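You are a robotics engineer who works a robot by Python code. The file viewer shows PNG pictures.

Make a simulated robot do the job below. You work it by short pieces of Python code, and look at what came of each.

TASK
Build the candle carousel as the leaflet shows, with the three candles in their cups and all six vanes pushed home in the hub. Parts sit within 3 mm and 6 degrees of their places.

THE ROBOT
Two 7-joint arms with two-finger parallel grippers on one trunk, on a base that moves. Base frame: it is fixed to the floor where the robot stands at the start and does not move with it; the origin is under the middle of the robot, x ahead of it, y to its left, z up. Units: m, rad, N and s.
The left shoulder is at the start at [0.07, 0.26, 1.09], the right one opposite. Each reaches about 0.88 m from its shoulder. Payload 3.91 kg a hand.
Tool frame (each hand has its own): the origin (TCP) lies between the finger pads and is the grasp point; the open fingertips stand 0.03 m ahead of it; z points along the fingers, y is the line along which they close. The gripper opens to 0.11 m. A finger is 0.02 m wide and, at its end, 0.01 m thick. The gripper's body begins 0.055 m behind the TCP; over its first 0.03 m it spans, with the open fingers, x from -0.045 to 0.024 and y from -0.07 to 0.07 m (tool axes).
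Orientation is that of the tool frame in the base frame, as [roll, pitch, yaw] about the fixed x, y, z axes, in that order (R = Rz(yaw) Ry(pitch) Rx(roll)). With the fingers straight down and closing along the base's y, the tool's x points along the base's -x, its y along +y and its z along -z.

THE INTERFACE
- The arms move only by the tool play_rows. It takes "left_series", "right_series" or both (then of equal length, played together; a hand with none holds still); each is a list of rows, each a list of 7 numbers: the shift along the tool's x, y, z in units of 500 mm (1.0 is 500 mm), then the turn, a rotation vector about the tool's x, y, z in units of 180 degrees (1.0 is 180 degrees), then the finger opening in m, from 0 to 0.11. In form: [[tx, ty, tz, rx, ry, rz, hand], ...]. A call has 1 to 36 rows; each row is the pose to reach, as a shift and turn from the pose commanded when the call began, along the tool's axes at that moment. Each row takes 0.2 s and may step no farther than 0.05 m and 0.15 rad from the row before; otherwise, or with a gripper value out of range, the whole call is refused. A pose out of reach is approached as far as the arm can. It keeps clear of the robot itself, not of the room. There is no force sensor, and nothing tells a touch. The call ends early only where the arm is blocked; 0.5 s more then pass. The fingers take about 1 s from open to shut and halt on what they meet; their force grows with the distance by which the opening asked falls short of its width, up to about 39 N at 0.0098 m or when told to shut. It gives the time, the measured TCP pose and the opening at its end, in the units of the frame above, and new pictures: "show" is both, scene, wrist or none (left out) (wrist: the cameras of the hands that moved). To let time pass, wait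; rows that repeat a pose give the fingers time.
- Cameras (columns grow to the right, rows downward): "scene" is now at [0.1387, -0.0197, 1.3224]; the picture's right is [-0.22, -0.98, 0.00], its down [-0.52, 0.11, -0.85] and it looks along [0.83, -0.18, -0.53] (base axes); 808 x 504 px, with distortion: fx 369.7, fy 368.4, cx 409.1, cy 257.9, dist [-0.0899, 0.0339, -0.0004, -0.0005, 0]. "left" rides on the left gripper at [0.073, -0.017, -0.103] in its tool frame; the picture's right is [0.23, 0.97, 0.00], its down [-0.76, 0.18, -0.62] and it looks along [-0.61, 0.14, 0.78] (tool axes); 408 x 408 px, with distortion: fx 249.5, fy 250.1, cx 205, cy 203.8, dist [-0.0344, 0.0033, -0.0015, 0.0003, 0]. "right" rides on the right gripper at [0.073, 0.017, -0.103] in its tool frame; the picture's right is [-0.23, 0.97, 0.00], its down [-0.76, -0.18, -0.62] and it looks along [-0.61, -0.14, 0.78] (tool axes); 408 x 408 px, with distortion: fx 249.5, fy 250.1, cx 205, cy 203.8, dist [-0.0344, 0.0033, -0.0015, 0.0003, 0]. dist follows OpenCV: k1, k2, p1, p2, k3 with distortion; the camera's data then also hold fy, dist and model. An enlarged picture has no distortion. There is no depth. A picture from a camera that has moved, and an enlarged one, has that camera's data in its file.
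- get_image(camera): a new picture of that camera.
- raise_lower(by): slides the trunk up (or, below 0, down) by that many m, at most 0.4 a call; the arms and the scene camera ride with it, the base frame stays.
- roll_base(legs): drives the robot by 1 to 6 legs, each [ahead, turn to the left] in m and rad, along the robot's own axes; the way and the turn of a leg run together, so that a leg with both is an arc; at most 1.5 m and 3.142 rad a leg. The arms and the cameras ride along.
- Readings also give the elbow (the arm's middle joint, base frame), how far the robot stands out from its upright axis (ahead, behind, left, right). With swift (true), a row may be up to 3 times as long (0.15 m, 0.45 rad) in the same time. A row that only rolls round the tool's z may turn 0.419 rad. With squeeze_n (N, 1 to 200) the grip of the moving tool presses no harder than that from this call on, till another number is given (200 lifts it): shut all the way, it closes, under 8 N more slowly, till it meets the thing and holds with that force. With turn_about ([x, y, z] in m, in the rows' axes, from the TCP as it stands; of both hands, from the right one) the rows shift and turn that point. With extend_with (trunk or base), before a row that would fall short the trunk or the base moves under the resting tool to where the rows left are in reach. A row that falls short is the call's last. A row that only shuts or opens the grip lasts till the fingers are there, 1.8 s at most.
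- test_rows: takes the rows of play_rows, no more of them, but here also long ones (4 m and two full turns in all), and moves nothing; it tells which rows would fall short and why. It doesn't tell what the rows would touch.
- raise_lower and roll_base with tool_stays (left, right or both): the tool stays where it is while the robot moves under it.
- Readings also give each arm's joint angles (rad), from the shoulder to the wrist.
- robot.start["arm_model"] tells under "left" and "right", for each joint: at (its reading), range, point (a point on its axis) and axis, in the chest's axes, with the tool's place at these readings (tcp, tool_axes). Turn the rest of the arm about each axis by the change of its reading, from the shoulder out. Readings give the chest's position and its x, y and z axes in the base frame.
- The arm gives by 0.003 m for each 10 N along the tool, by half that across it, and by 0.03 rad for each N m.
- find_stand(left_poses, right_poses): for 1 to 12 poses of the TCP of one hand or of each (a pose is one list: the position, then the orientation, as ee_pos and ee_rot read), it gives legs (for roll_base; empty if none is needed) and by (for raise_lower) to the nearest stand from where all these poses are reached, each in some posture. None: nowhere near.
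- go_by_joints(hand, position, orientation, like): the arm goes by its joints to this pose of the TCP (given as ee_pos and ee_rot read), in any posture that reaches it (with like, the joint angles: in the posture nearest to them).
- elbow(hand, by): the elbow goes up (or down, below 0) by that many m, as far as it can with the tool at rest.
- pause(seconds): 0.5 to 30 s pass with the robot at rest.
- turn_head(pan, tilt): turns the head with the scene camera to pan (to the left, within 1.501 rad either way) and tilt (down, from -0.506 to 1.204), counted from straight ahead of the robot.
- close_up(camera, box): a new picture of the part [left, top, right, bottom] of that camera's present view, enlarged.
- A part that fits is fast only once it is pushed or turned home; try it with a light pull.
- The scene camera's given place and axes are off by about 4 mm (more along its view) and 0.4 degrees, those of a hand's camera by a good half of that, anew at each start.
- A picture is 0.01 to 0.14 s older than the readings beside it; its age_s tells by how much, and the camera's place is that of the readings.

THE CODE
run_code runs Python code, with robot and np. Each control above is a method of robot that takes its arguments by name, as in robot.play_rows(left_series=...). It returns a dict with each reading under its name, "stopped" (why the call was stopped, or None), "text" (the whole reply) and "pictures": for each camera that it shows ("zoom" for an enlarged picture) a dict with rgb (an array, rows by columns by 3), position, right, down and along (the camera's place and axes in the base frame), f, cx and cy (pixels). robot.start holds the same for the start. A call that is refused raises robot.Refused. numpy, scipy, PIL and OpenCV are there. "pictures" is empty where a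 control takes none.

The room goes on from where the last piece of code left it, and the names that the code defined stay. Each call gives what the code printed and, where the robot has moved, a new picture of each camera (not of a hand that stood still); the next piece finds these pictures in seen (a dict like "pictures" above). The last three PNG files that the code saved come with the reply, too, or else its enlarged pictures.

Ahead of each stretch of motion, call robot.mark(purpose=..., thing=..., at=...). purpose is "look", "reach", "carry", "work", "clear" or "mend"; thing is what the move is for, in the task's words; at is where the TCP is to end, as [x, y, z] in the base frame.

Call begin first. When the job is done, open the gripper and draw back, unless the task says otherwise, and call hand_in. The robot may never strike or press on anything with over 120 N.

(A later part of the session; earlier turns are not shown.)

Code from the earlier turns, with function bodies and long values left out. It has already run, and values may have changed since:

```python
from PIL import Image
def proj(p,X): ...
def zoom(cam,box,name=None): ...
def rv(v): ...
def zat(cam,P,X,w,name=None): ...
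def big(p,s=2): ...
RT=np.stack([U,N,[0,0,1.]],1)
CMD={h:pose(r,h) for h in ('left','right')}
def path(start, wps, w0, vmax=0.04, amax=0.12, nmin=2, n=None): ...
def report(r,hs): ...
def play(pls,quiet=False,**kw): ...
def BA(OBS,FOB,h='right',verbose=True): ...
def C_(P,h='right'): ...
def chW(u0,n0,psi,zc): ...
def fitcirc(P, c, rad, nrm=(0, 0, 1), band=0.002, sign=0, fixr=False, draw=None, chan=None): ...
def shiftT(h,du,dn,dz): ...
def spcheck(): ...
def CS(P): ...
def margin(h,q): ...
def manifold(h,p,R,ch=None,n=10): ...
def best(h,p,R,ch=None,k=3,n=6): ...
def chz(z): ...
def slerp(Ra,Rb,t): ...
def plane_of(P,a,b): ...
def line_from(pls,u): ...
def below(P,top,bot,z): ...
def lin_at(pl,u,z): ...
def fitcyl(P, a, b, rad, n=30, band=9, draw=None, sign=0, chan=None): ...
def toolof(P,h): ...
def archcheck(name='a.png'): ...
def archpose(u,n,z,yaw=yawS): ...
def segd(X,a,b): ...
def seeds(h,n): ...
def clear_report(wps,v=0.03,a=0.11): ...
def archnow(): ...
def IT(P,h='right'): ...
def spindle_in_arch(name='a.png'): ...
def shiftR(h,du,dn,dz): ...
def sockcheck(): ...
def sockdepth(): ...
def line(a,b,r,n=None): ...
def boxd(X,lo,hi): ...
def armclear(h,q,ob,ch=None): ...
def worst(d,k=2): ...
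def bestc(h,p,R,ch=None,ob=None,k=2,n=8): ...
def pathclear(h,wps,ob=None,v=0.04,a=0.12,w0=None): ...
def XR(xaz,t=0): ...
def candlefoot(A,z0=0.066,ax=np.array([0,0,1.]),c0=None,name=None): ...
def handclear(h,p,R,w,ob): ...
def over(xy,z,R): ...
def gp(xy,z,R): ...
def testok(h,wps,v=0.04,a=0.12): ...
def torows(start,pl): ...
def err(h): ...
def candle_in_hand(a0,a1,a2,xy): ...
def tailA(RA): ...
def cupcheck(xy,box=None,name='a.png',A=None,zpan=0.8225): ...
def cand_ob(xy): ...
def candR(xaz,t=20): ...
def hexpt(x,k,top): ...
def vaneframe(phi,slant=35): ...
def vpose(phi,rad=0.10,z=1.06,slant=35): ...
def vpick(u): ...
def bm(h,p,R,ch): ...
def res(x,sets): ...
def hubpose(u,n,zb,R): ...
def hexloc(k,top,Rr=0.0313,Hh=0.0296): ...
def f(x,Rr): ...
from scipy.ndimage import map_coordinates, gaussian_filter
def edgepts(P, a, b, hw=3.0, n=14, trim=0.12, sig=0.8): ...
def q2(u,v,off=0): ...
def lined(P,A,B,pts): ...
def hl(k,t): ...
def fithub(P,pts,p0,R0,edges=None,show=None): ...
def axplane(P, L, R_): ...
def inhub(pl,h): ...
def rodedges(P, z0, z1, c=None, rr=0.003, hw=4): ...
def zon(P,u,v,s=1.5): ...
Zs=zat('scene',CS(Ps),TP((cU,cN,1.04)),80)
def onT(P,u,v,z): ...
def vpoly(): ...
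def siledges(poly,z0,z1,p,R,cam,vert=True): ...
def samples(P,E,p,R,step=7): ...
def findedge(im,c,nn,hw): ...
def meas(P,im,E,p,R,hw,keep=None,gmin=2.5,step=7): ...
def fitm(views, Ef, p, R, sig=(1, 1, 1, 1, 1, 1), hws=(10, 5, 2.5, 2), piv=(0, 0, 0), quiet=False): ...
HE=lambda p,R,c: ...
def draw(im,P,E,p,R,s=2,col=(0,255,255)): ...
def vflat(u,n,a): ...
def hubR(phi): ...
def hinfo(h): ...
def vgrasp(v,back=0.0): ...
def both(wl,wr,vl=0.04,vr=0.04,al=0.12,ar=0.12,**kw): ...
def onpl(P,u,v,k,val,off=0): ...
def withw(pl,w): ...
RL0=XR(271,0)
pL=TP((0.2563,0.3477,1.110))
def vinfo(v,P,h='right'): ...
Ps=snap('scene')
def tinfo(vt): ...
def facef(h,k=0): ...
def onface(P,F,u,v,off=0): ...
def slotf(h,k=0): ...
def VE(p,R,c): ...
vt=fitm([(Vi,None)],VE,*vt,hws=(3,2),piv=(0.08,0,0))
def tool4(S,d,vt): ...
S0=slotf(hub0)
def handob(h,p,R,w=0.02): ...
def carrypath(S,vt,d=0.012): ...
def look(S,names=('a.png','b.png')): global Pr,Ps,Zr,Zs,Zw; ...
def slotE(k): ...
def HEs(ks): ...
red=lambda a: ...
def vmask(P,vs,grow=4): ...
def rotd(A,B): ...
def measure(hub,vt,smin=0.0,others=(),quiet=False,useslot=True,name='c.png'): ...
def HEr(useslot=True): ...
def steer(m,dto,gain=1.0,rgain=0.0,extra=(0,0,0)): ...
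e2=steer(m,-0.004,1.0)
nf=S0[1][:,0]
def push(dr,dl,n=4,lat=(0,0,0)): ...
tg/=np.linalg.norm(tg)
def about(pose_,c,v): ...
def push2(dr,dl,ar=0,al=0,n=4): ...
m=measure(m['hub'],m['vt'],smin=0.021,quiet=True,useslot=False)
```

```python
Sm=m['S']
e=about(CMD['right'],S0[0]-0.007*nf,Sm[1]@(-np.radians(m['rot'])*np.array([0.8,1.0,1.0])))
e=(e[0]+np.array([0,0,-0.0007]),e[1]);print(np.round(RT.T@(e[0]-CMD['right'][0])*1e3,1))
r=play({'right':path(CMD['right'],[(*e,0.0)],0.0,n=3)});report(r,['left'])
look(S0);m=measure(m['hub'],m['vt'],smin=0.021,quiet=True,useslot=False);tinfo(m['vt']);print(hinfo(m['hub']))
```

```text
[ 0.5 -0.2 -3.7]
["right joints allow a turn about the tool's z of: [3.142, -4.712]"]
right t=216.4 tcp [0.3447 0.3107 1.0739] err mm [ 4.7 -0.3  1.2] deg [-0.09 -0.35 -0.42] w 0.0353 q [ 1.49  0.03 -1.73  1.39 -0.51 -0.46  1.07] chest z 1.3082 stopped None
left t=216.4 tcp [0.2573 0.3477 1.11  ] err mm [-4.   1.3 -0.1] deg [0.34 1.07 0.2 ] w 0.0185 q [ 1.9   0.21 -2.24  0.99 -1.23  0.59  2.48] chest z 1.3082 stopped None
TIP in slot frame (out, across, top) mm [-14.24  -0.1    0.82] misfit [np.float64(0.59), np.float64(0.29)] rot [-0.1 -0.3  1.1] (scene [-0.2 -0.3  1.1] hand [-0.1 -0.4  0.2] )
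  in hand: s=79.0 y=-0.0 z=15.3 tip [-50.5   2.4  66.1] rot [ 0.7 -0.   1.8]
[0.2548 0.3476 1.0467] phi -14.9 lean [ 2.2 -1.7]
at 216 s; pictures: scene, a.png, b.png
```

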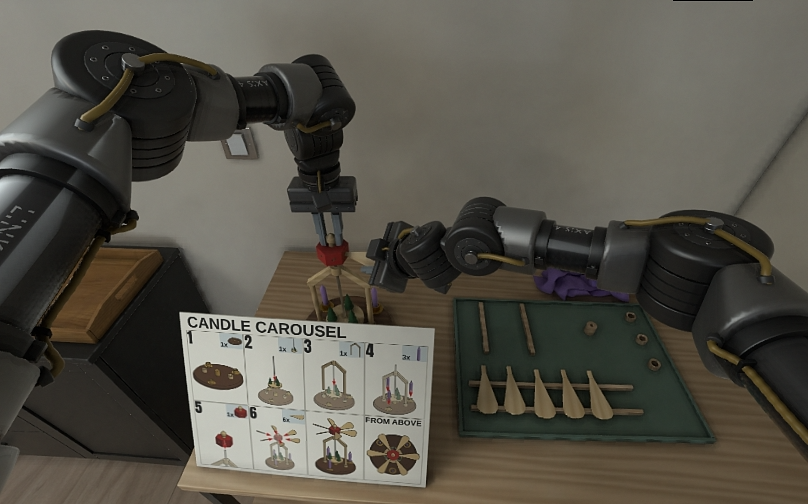

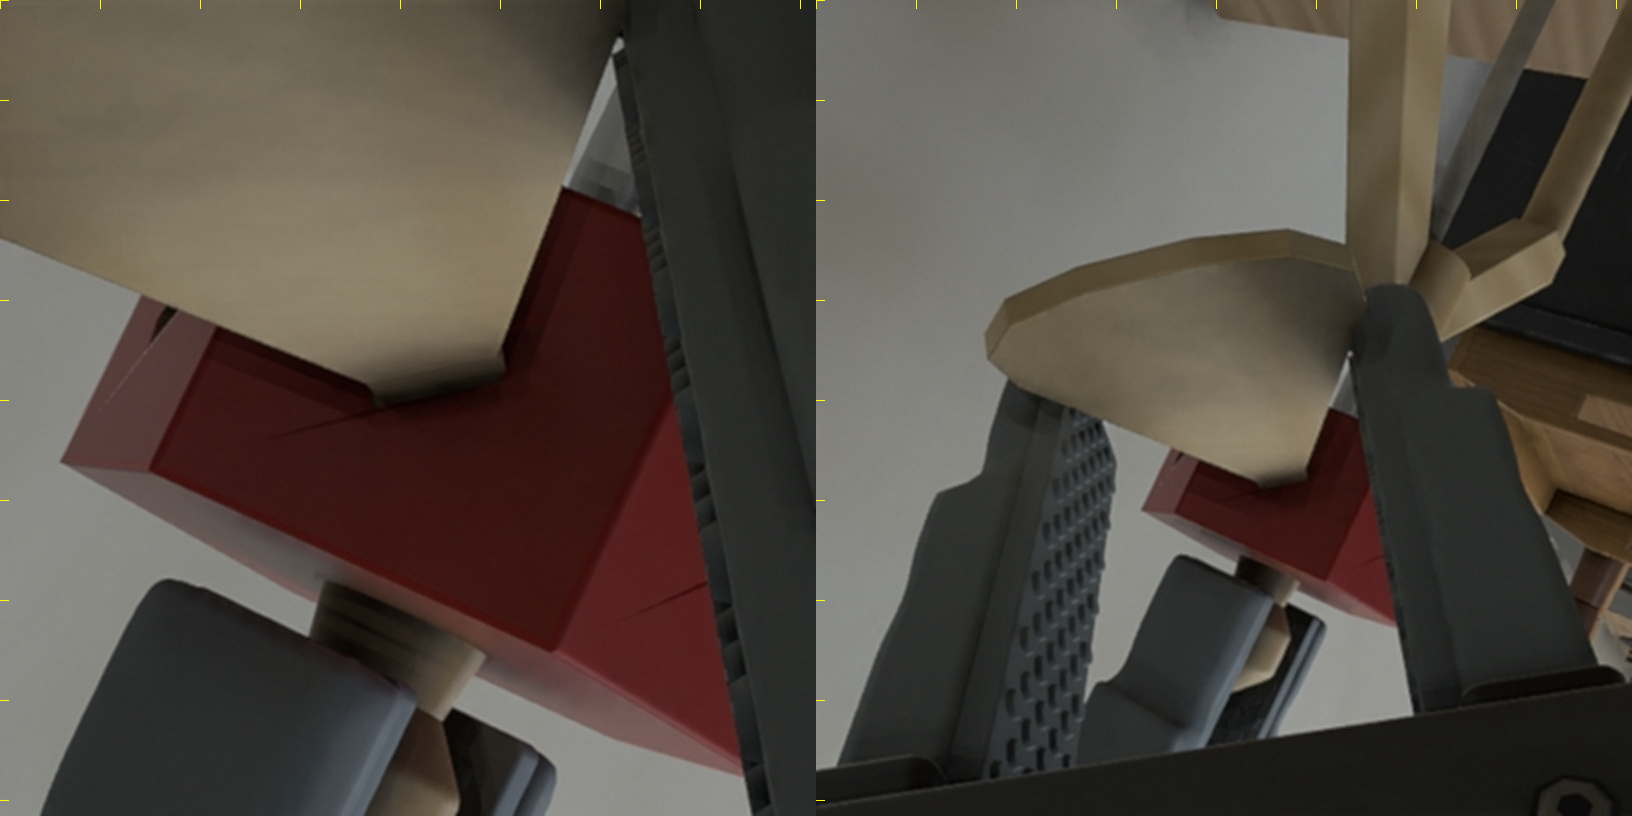

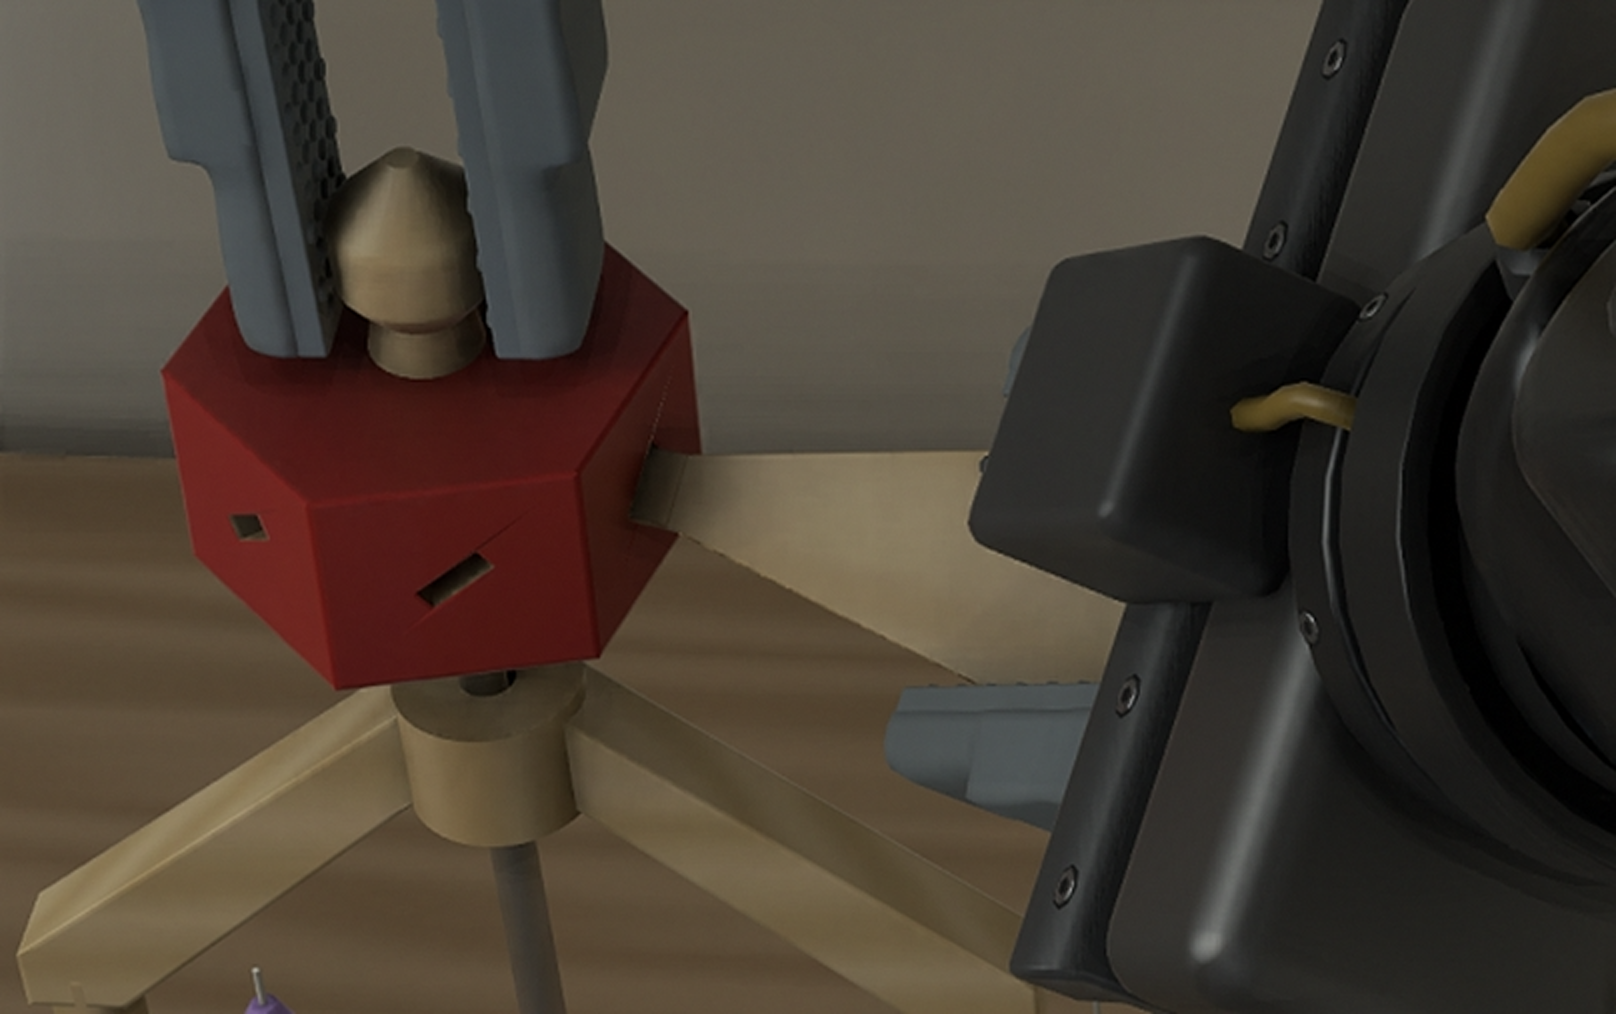

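```python
Za=zoom('scene',[356,428,432,476]);Image.fromarray(big(Za,2)).save('a.png')
Zb=zoom('scene',[308,414,364,449]);Image.fromarray(big(Zb,2)).save('b.png')
Zc_=zoom('scene',[378,444,412,465]);Image.fromarray(big(Zc_,2)).save('c.png')
```

```text
at 216 s; pictures: a.png, b.png, c.png
```

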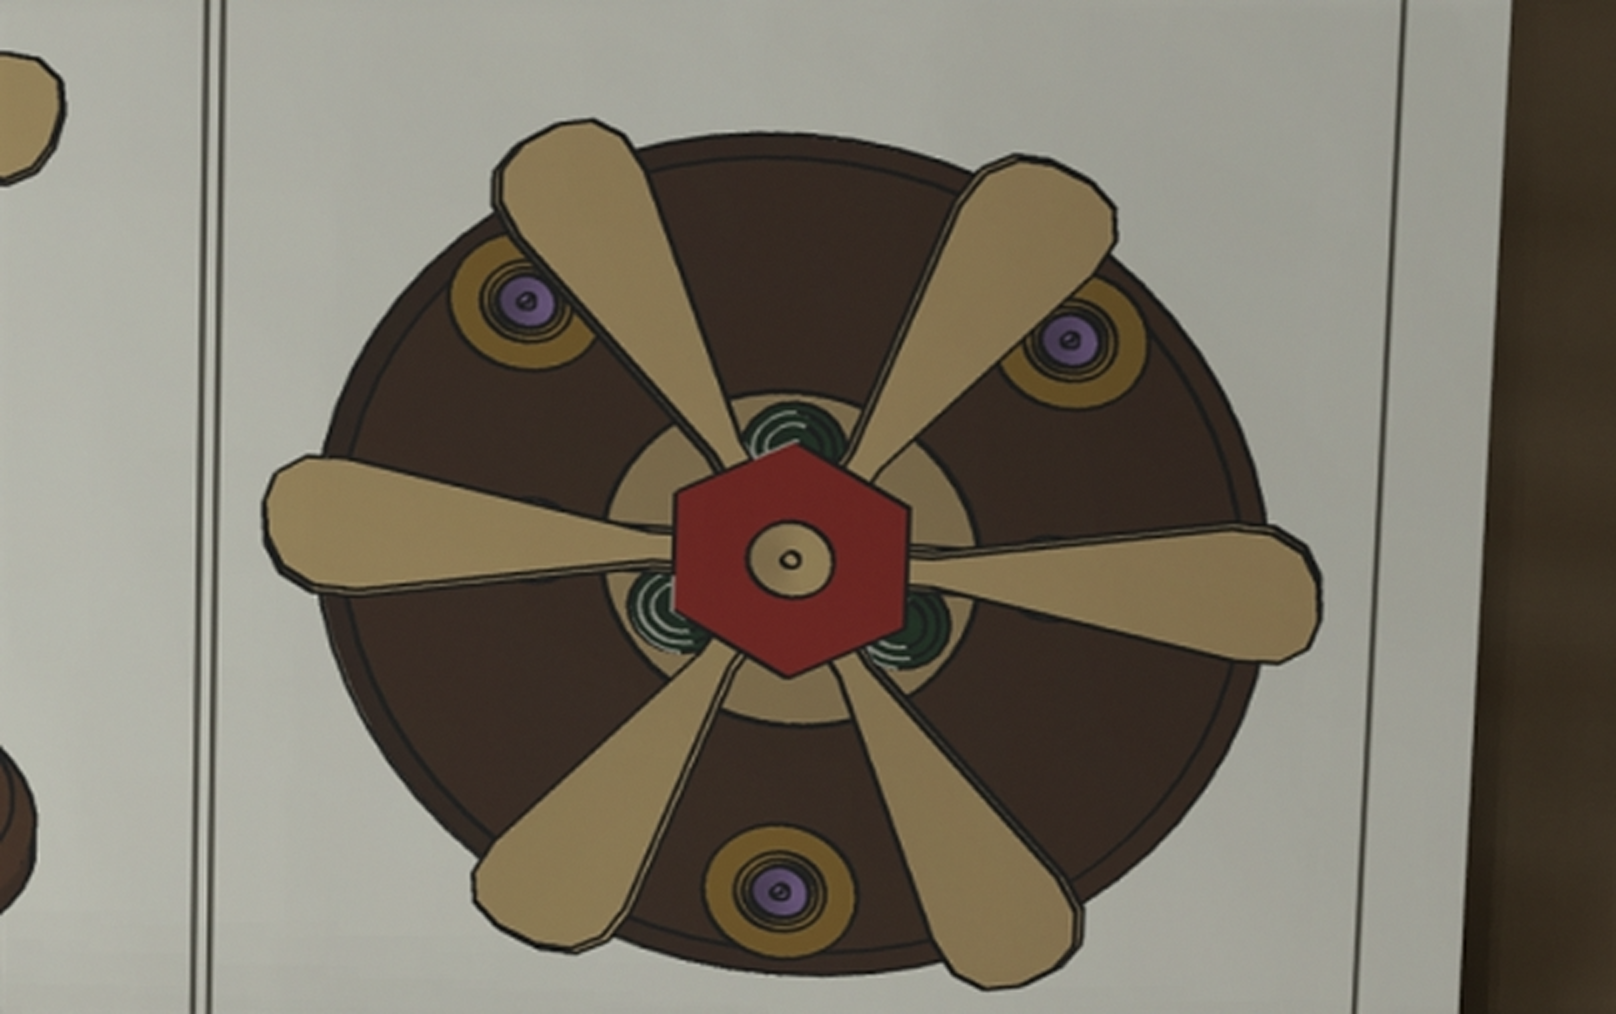

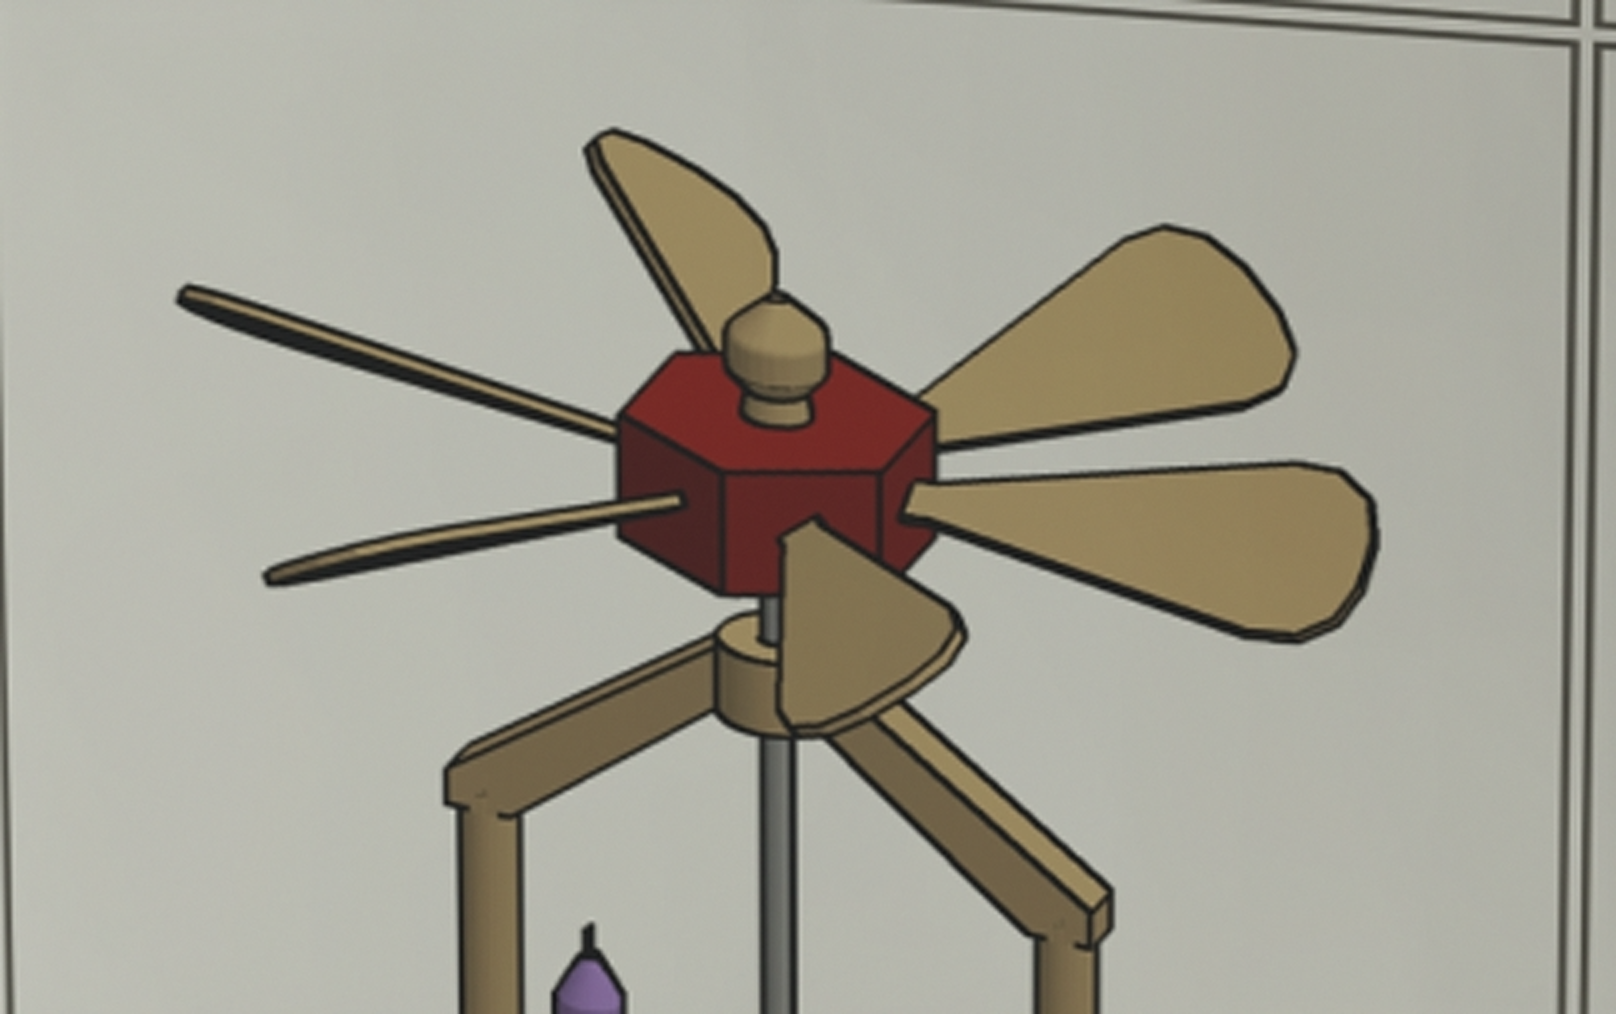

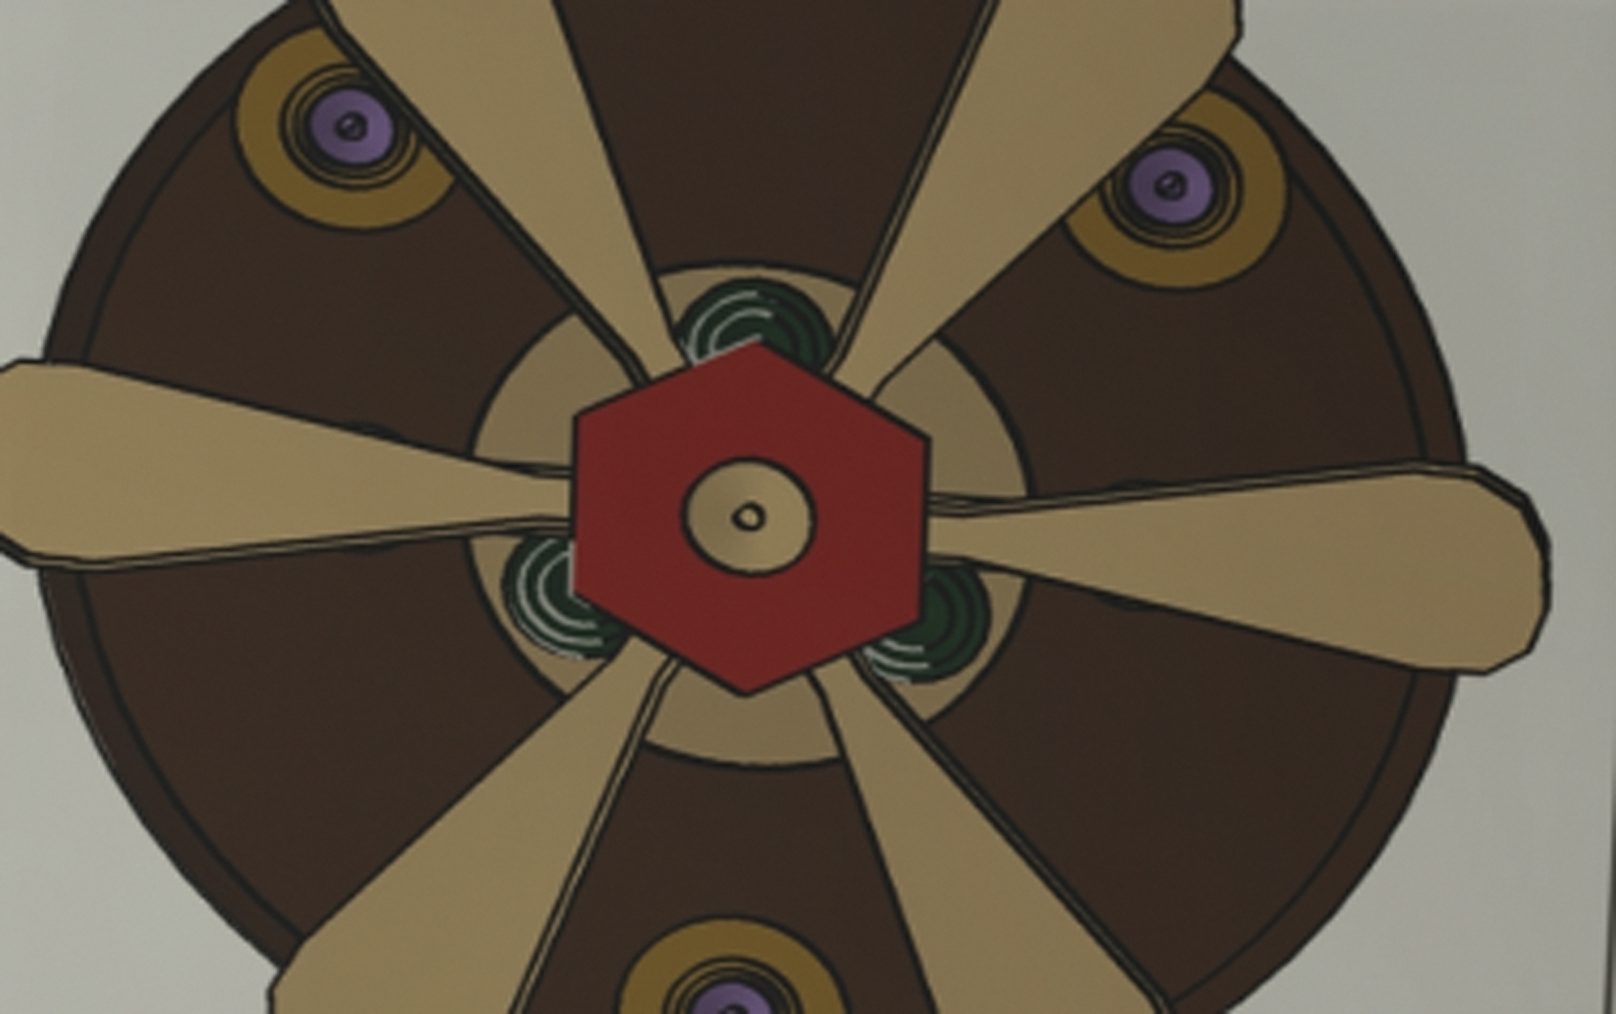

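```python
r=push2(0.0015,0.002,0,0,n=3)
look(S0);m=measure(m['hub'],m['vt'],smin=0.021,quiet=True,useslot=False);tinfo(m['vt']);print(hinfo(m['hub']))
Zn=zat('scene',CS(Ps),S0[0],44);Image.fromarray(big(Zn,2)).save('b.png')
```

```text
["left joints allow a turn about the tool's z of: [5.76, -0.524]", "right joints allow a turn about the tool's z of: [3.142, -4.712]"]
right t=217.1 tcp [0.3441 0.312  1.0728] err mm [5.6 0.7 0.1] deg [-0.03 -0.45 -0.57] w 0.034 q [ 1.49  0.03 -1.73  1.38 -0.51 -0.46  1.07] chest z 1.309 stopped None
left t=217.1 tcp [0.2609 0.3465 1.1084] err mm [-2.3  0.7 -1.7] deg [0.33 1.13 0.26] w 0.0185 q [ 1.9   0.2  -2.23  0.99 -1.23  0.59  2.49] chest z 1.309 stopped None
TIP in slot frame (out, across, top) mm [-14.96   0.07  -1.69] misfit [np.float64(0.15), np.float64(0.08)] rot [-1.3 -0.8  0.6] (scene [-1.4 -0.8  0.6] hand [-1.3 -0.8  0.7] )
  in hand: s=84.7 y=-1.0 z=19.0 tip [-55.    2.1  73.3] rot [-0.6  0.1  2.1]
[0.2561 0.3479 1.0468] phi -14.7 lean [ 2.7 -1.8]
at 217 s; pictures: scene, a.png, b.png
```

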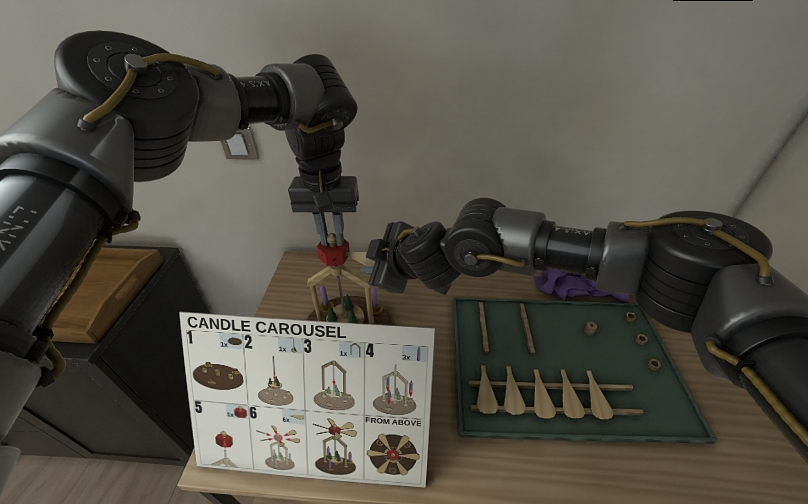

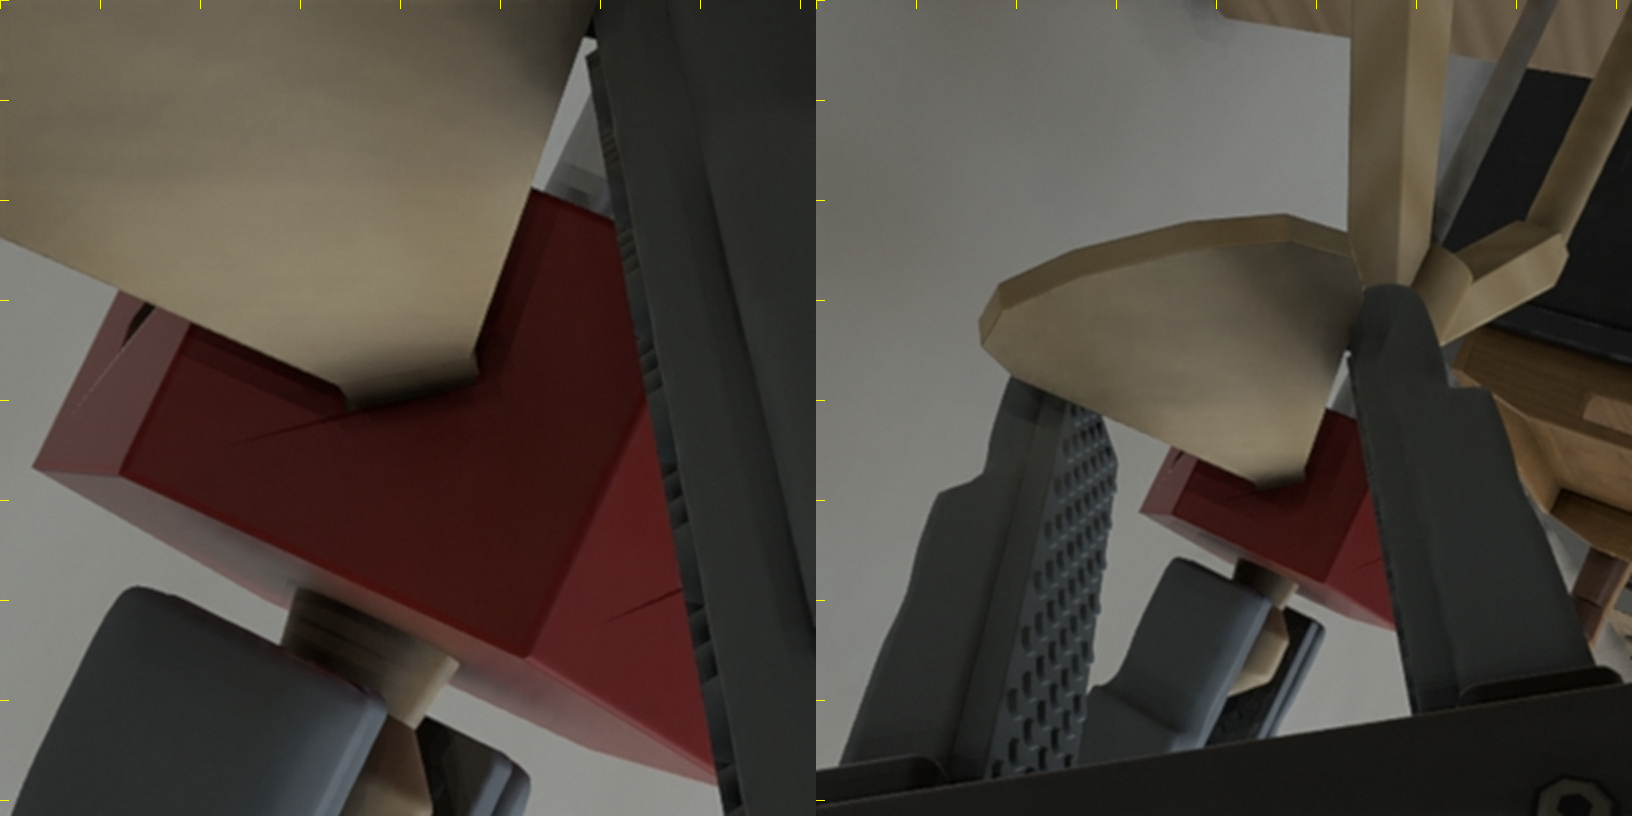

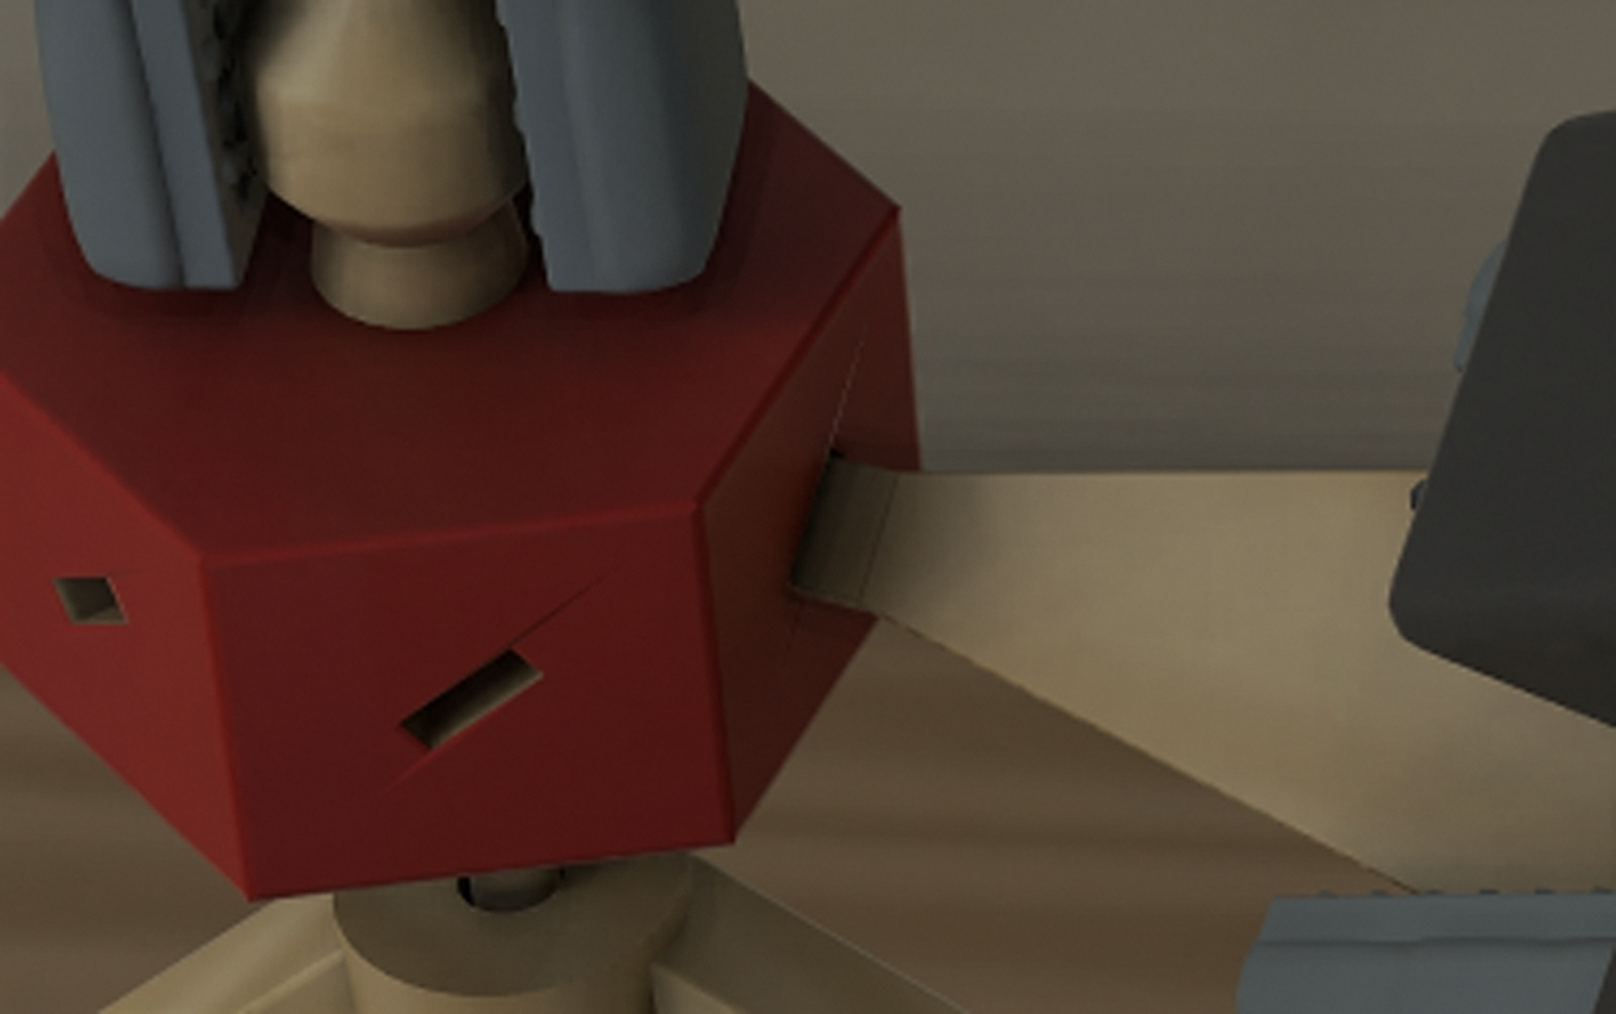

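```python
def neck(P,hub,k=0,show=False):
    S=slotf(hub,k);xs=np.arange(-0.002,0.022,0.00005);ys=np.linspace(-0.003,0.003,25)
    im=P['rgb'].astype(float);G=np.array([[S[0]+S[1]@[x,y,0.0015] for x in xs] for y in ys]);c=proj(P,G.reshape(-1,3))
    g=map_coordinates(im[...,1],[c[:,1],c[:,0]],order=3).reshape(len(ys),-1).mean(0);rd=map_coordinates(red(im)[...,0],[c[:,1],c[:,0]],order=1).reshape(len(ys),-1).mean(0)
    from scipy.ndimage import gaussian_filter1d as g1
    line=(g1(g,12)-g1(g,2))/g1(g,12);ok=xs>0.0015;i=np.argmax(np.where(ok,line,-9));j=np.argmin(np.where(xs<0.002,np.gradient(g1(rd,3)),9))
    print('  NECK: seam at %.2f mm (contrast %.3f), red ends at %.2f -> shows %.2f'%(xs[i]*1e3,line[i],xs[j]*1e3,(xs[i]-xs[j])*1e3));return xs[i]
Nc=CS(Zn);hN=fitm([(Nc,vmask(Nc,[m['vS']]),red)],HEs([-1]),*m['hub'],sig=(.002,.002,.002,.01,.01,.01),hws=(6,3),piv=(0,0,0.015))
neck(Nc,hN);neck(CS(Zs),m['hub'])
vt2=fitm([(IT(Zw),lambda X,Xw,c:X[:,0]>0.021)],VE,vt[0]+0.004*vt[1][:,0]+np.array([0,0.001,0]),vt[1],sig=(.003,.002,.002,.02,.02,.04),hws=(6,3,2),piv=(0.08,0,0));tinfo(vt2)
```

```text
fit n=133 inl=122 mad=0.09 moved [-0.1  0.   0. ] [-0.   0.1  0. ]
  NECK: seam at 5.10 mm (contrast 0.088), red ends at -0.00 -> shows 5.10
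  NECK: seam at 5.10 mm (contrast 0.087), red ends at -0.05 -> shows 5.15
  fit n=59 inl=57 mad=0.14 moved [-1.4  1.1 -1.2] [ 0.1 -0.1  1.1]
  in hand: s=76.6 y=0.2 z=16.2 tip [-48.8   2.8  65.2] rot [0.4 0.2 1.9]
at 217 s; pictures: none, as the robot has not moved
```

```python
vw=(e2[0]+e2[1]@vt[0]-0.0113*nf,e2[1]@vt[1])
Rn=vw[1]@vt2[1].T;pn=vw[0]-Rn@vt2[0]
print(np.round(S0[1].T@(pn-CMD['right'][0])*1e3,1),np.round(rotd(CMD['right'][1],Rn),1),np.round(S0[1].T@(pL-CMD['left'][0])*1e3,1))
robot.mark(purpose='work',thing='first vane',at=list(map(float,pn+0.002*nf)))
r=play({'right':path(CMD['right'],[(pn,Rn,0.0),(pn+0.0022*nf,Rn,0.0)],0.0,n=5),'left':path(CMD['left'],[(pL,RL0,0.0),(pL-0.0022*nf,RL0,0.0)],0.0,n=5)})
look(S0);m=measure(m['hub'],vt2,smin=0.021,quiet=True,useslot=False);tinfo(m['vt']);print(hinfo(m['hub']));neck(CS(Zs),m['hub'])
```

```text
[2.3 2.7 5.1] [-0.9  2.7 -0.4] [-7.2 -0.1 -0.1]
["left joints allow a turn about the tool's z of: [5.76, -0.698]", "right joints allow a turn about the tool's z of: [3.142, -4.712]"]
right t=218.6 tcp [0.3405 0.3115 1.0785] err mm [-2.2  2.  -0. ] deg [0.07 0.22 0.29] w 0.0333 q [ 1.51  0.01 -1.72  1.37 -0.58 -0.45  1.1 ] chest z 1.3082 stopped None
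left t=218.6 tcp [0.2545 0.3475 1.1096] err mm [ 0.3 -0.8 -0.4] deg [-0.22 -0.44  0.2 ] w 0.0185 q [ 1.9   0.21 -2.23  0.99 -1.23  0.59  2.48] chest z 1.3082 stopped None
TIP in slot frame (out, across, top) mm [-13.83  -0.18   0.67] misfit [np.float64(0.48), np.float64(0.24)] rot [-0.2 -2.1  1.5] (scene [-0.4 -2.   1.5] hand [-0.2 -2.1  0.7] )
  in hand: s=75.6 y=-0.0 z=16.4 tip [-47.3   2.1  65.7] rot [ 0.4 -0.7  1.6]
[0.2541 0.347  1.0466] phi -15.2 lean [ 1.6 -0.8]
  NECK: seam at 5.05 mm (contrast 0.071), red ends at -0.05 -> shows 5.10
at 219 s; pictures: scene, right, a.png, b.png
```

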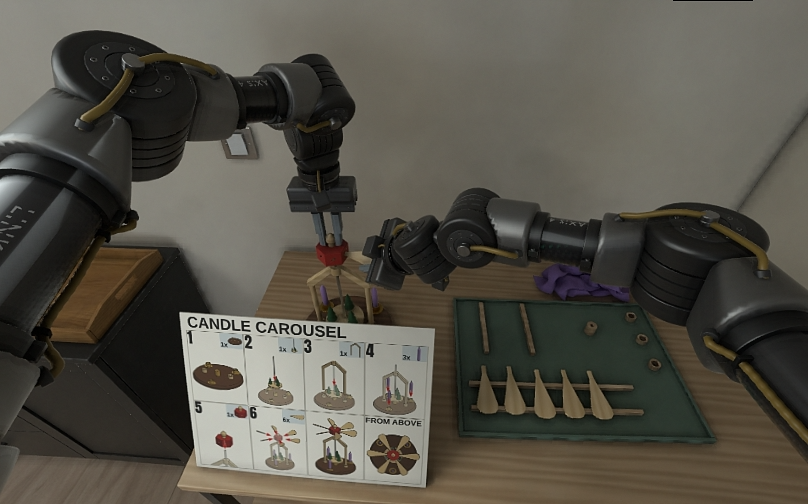

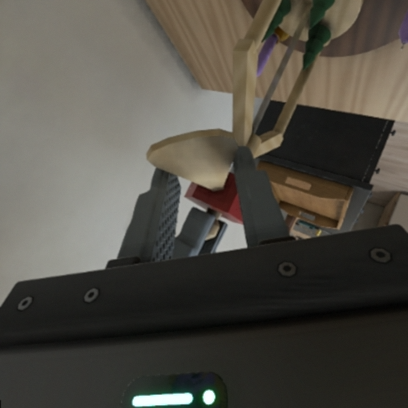

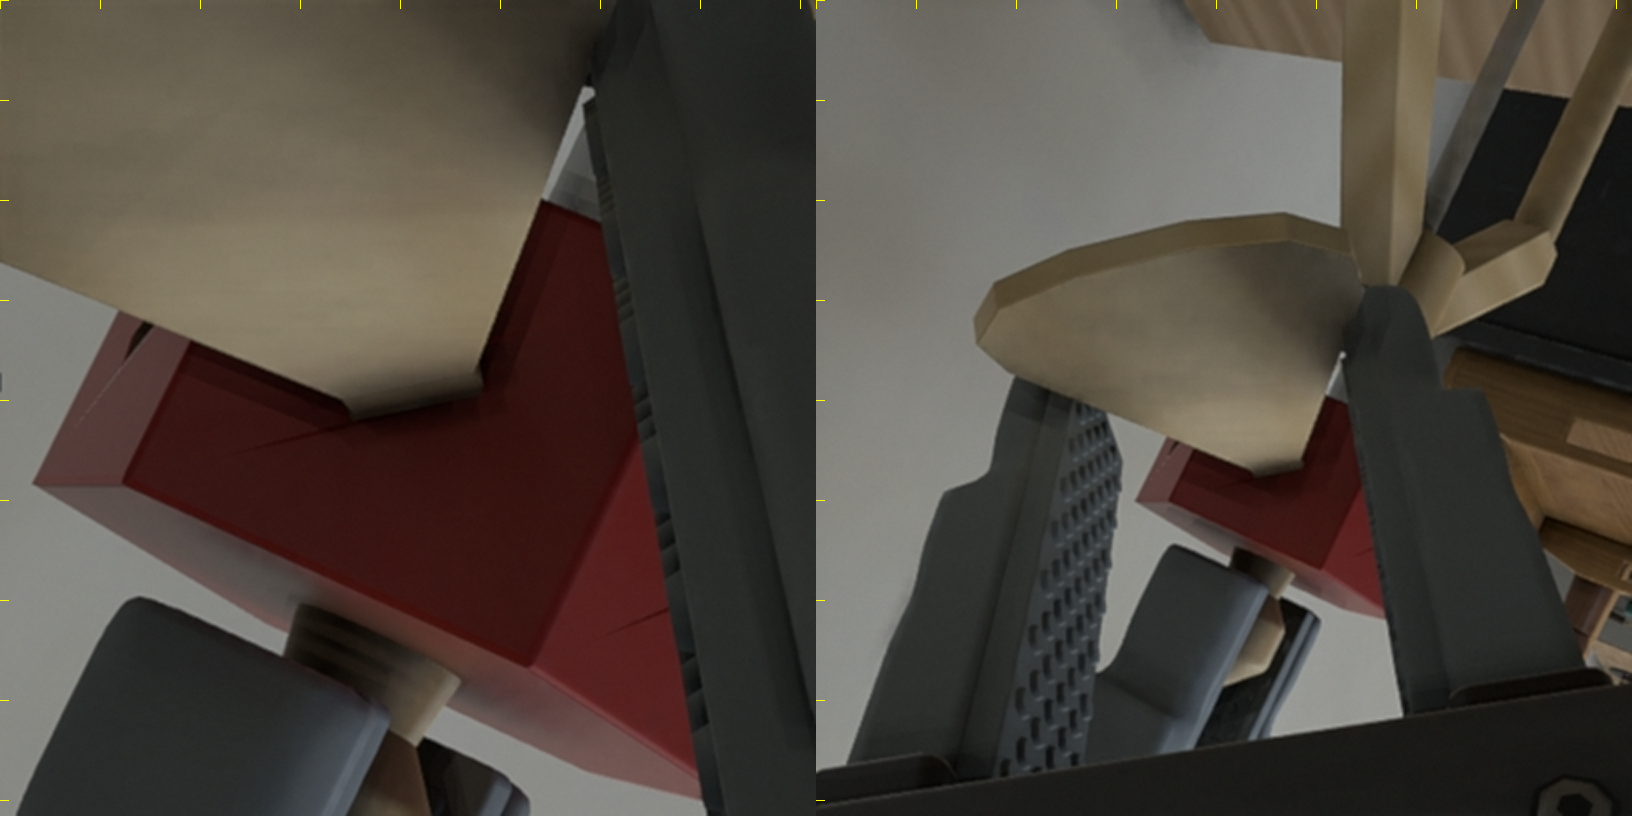

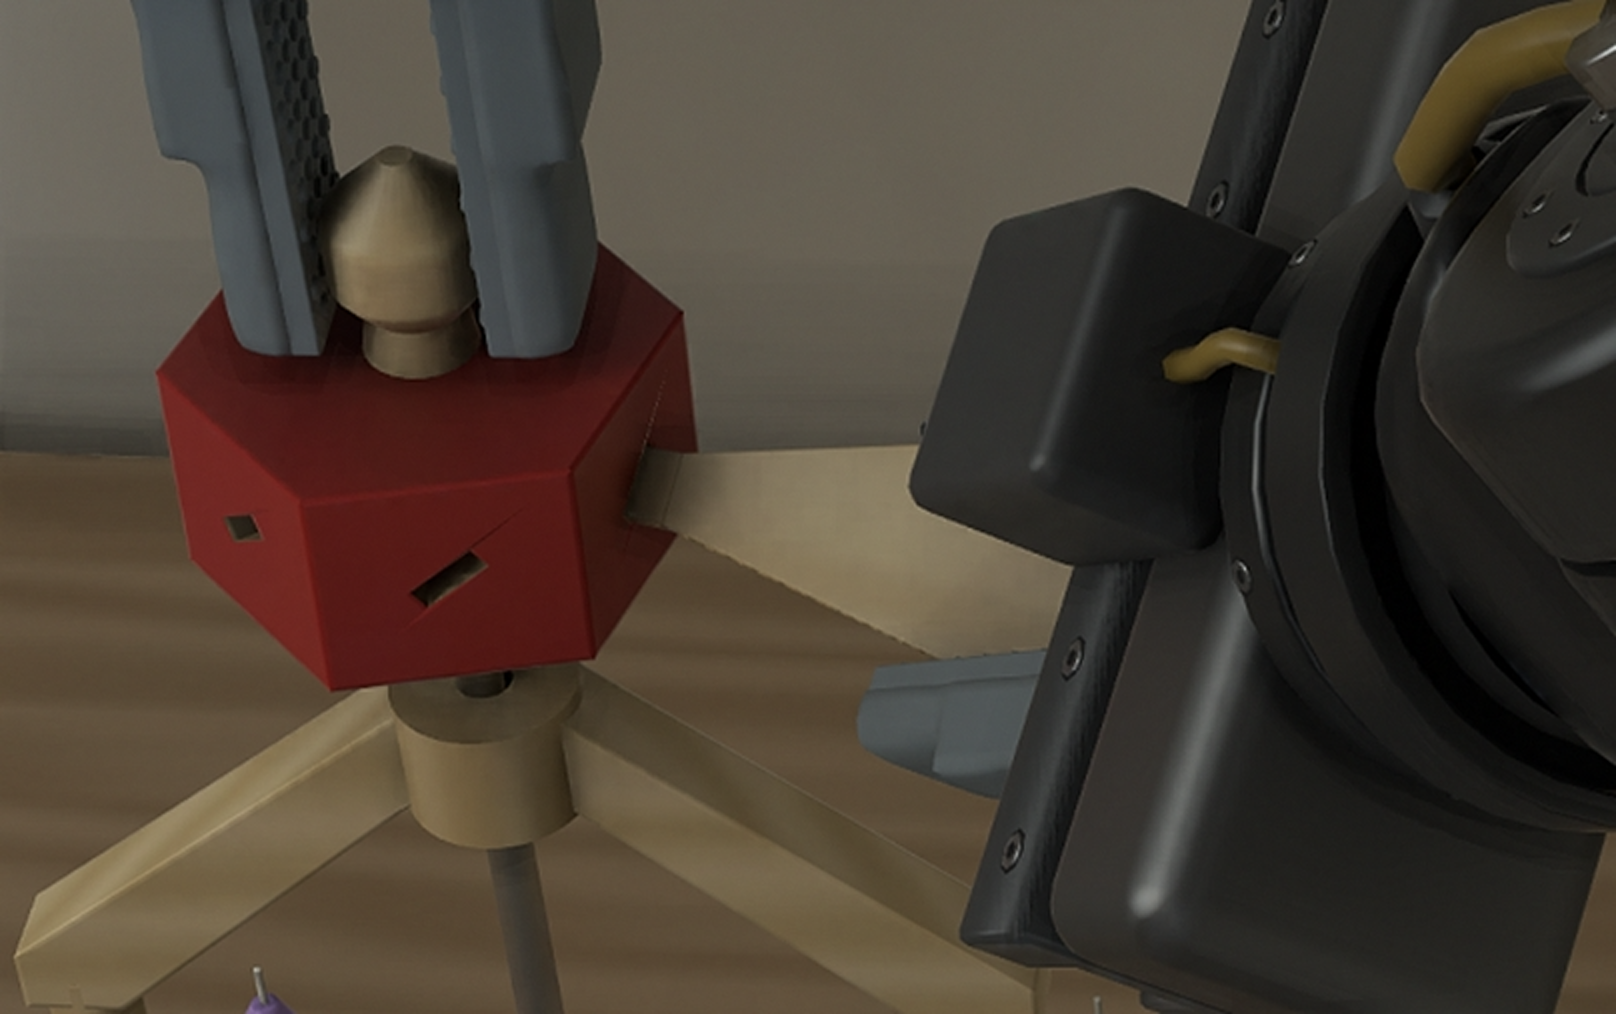

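```python
r=push2(-0.003,-0.0005,0,0,n=3)
look(S0);m=measure(m['hub'],m['vt'],smin=0.021,quiet=True,useslot=False);tinfo(m['vt']);print(hinfo(m['hub']));neck(CS(Zs),m['hub'])
```

```text
["left joints allow a turn about the tool's z of: [5.76, -0.698]", "right joints allow a turn about the tool's z of: [3.142, -4.712]"]
right t=219.4 tcp [0.342  0.3097 1.0779] err mm [-3.6  1.  -0.6] deg [0.15 0.64 0.2 ] w 0.0333 q [ 1.51  0.01 -1.71  1.38 -0.57 -0.46  1.1 ] chest z 1.3082 stopped None
left t=219.4 tcp [0.257  0.3475 1.1102] err mm [ 3.3 -0.9  0.2] deg [-0.45 -0.61  0.03] w 0.0185 q [ 1.89  0.21 -2.23  0.99 -1.23  0.6   2.48] chest z 1.3082 stopped None
TIP in slot frame (out, across, top) mm [-13.72  -0.1    0.74] misfit [np.float64(0.49), np.float64(0.24)] rot [-0.  -1.5  1.1] (scene [-0.2 -1.5  1.1] hand [-0.  -1.6  0.4] )
  in hand: s=75.5 y=-0.0 z=16.4 tip [-46.9   2.   66.1] rot [ 0.3 -1.1  1.6]
[0.2555 0.3463 1.0466] phi -15.4 lean [ 1.  -0.4]
  NECK: seam at 5.30 mm (contrast 0.076), red ends at -0.10 -> shows 5.40
at 219 s; pictures: scene, a.png, b.png
```

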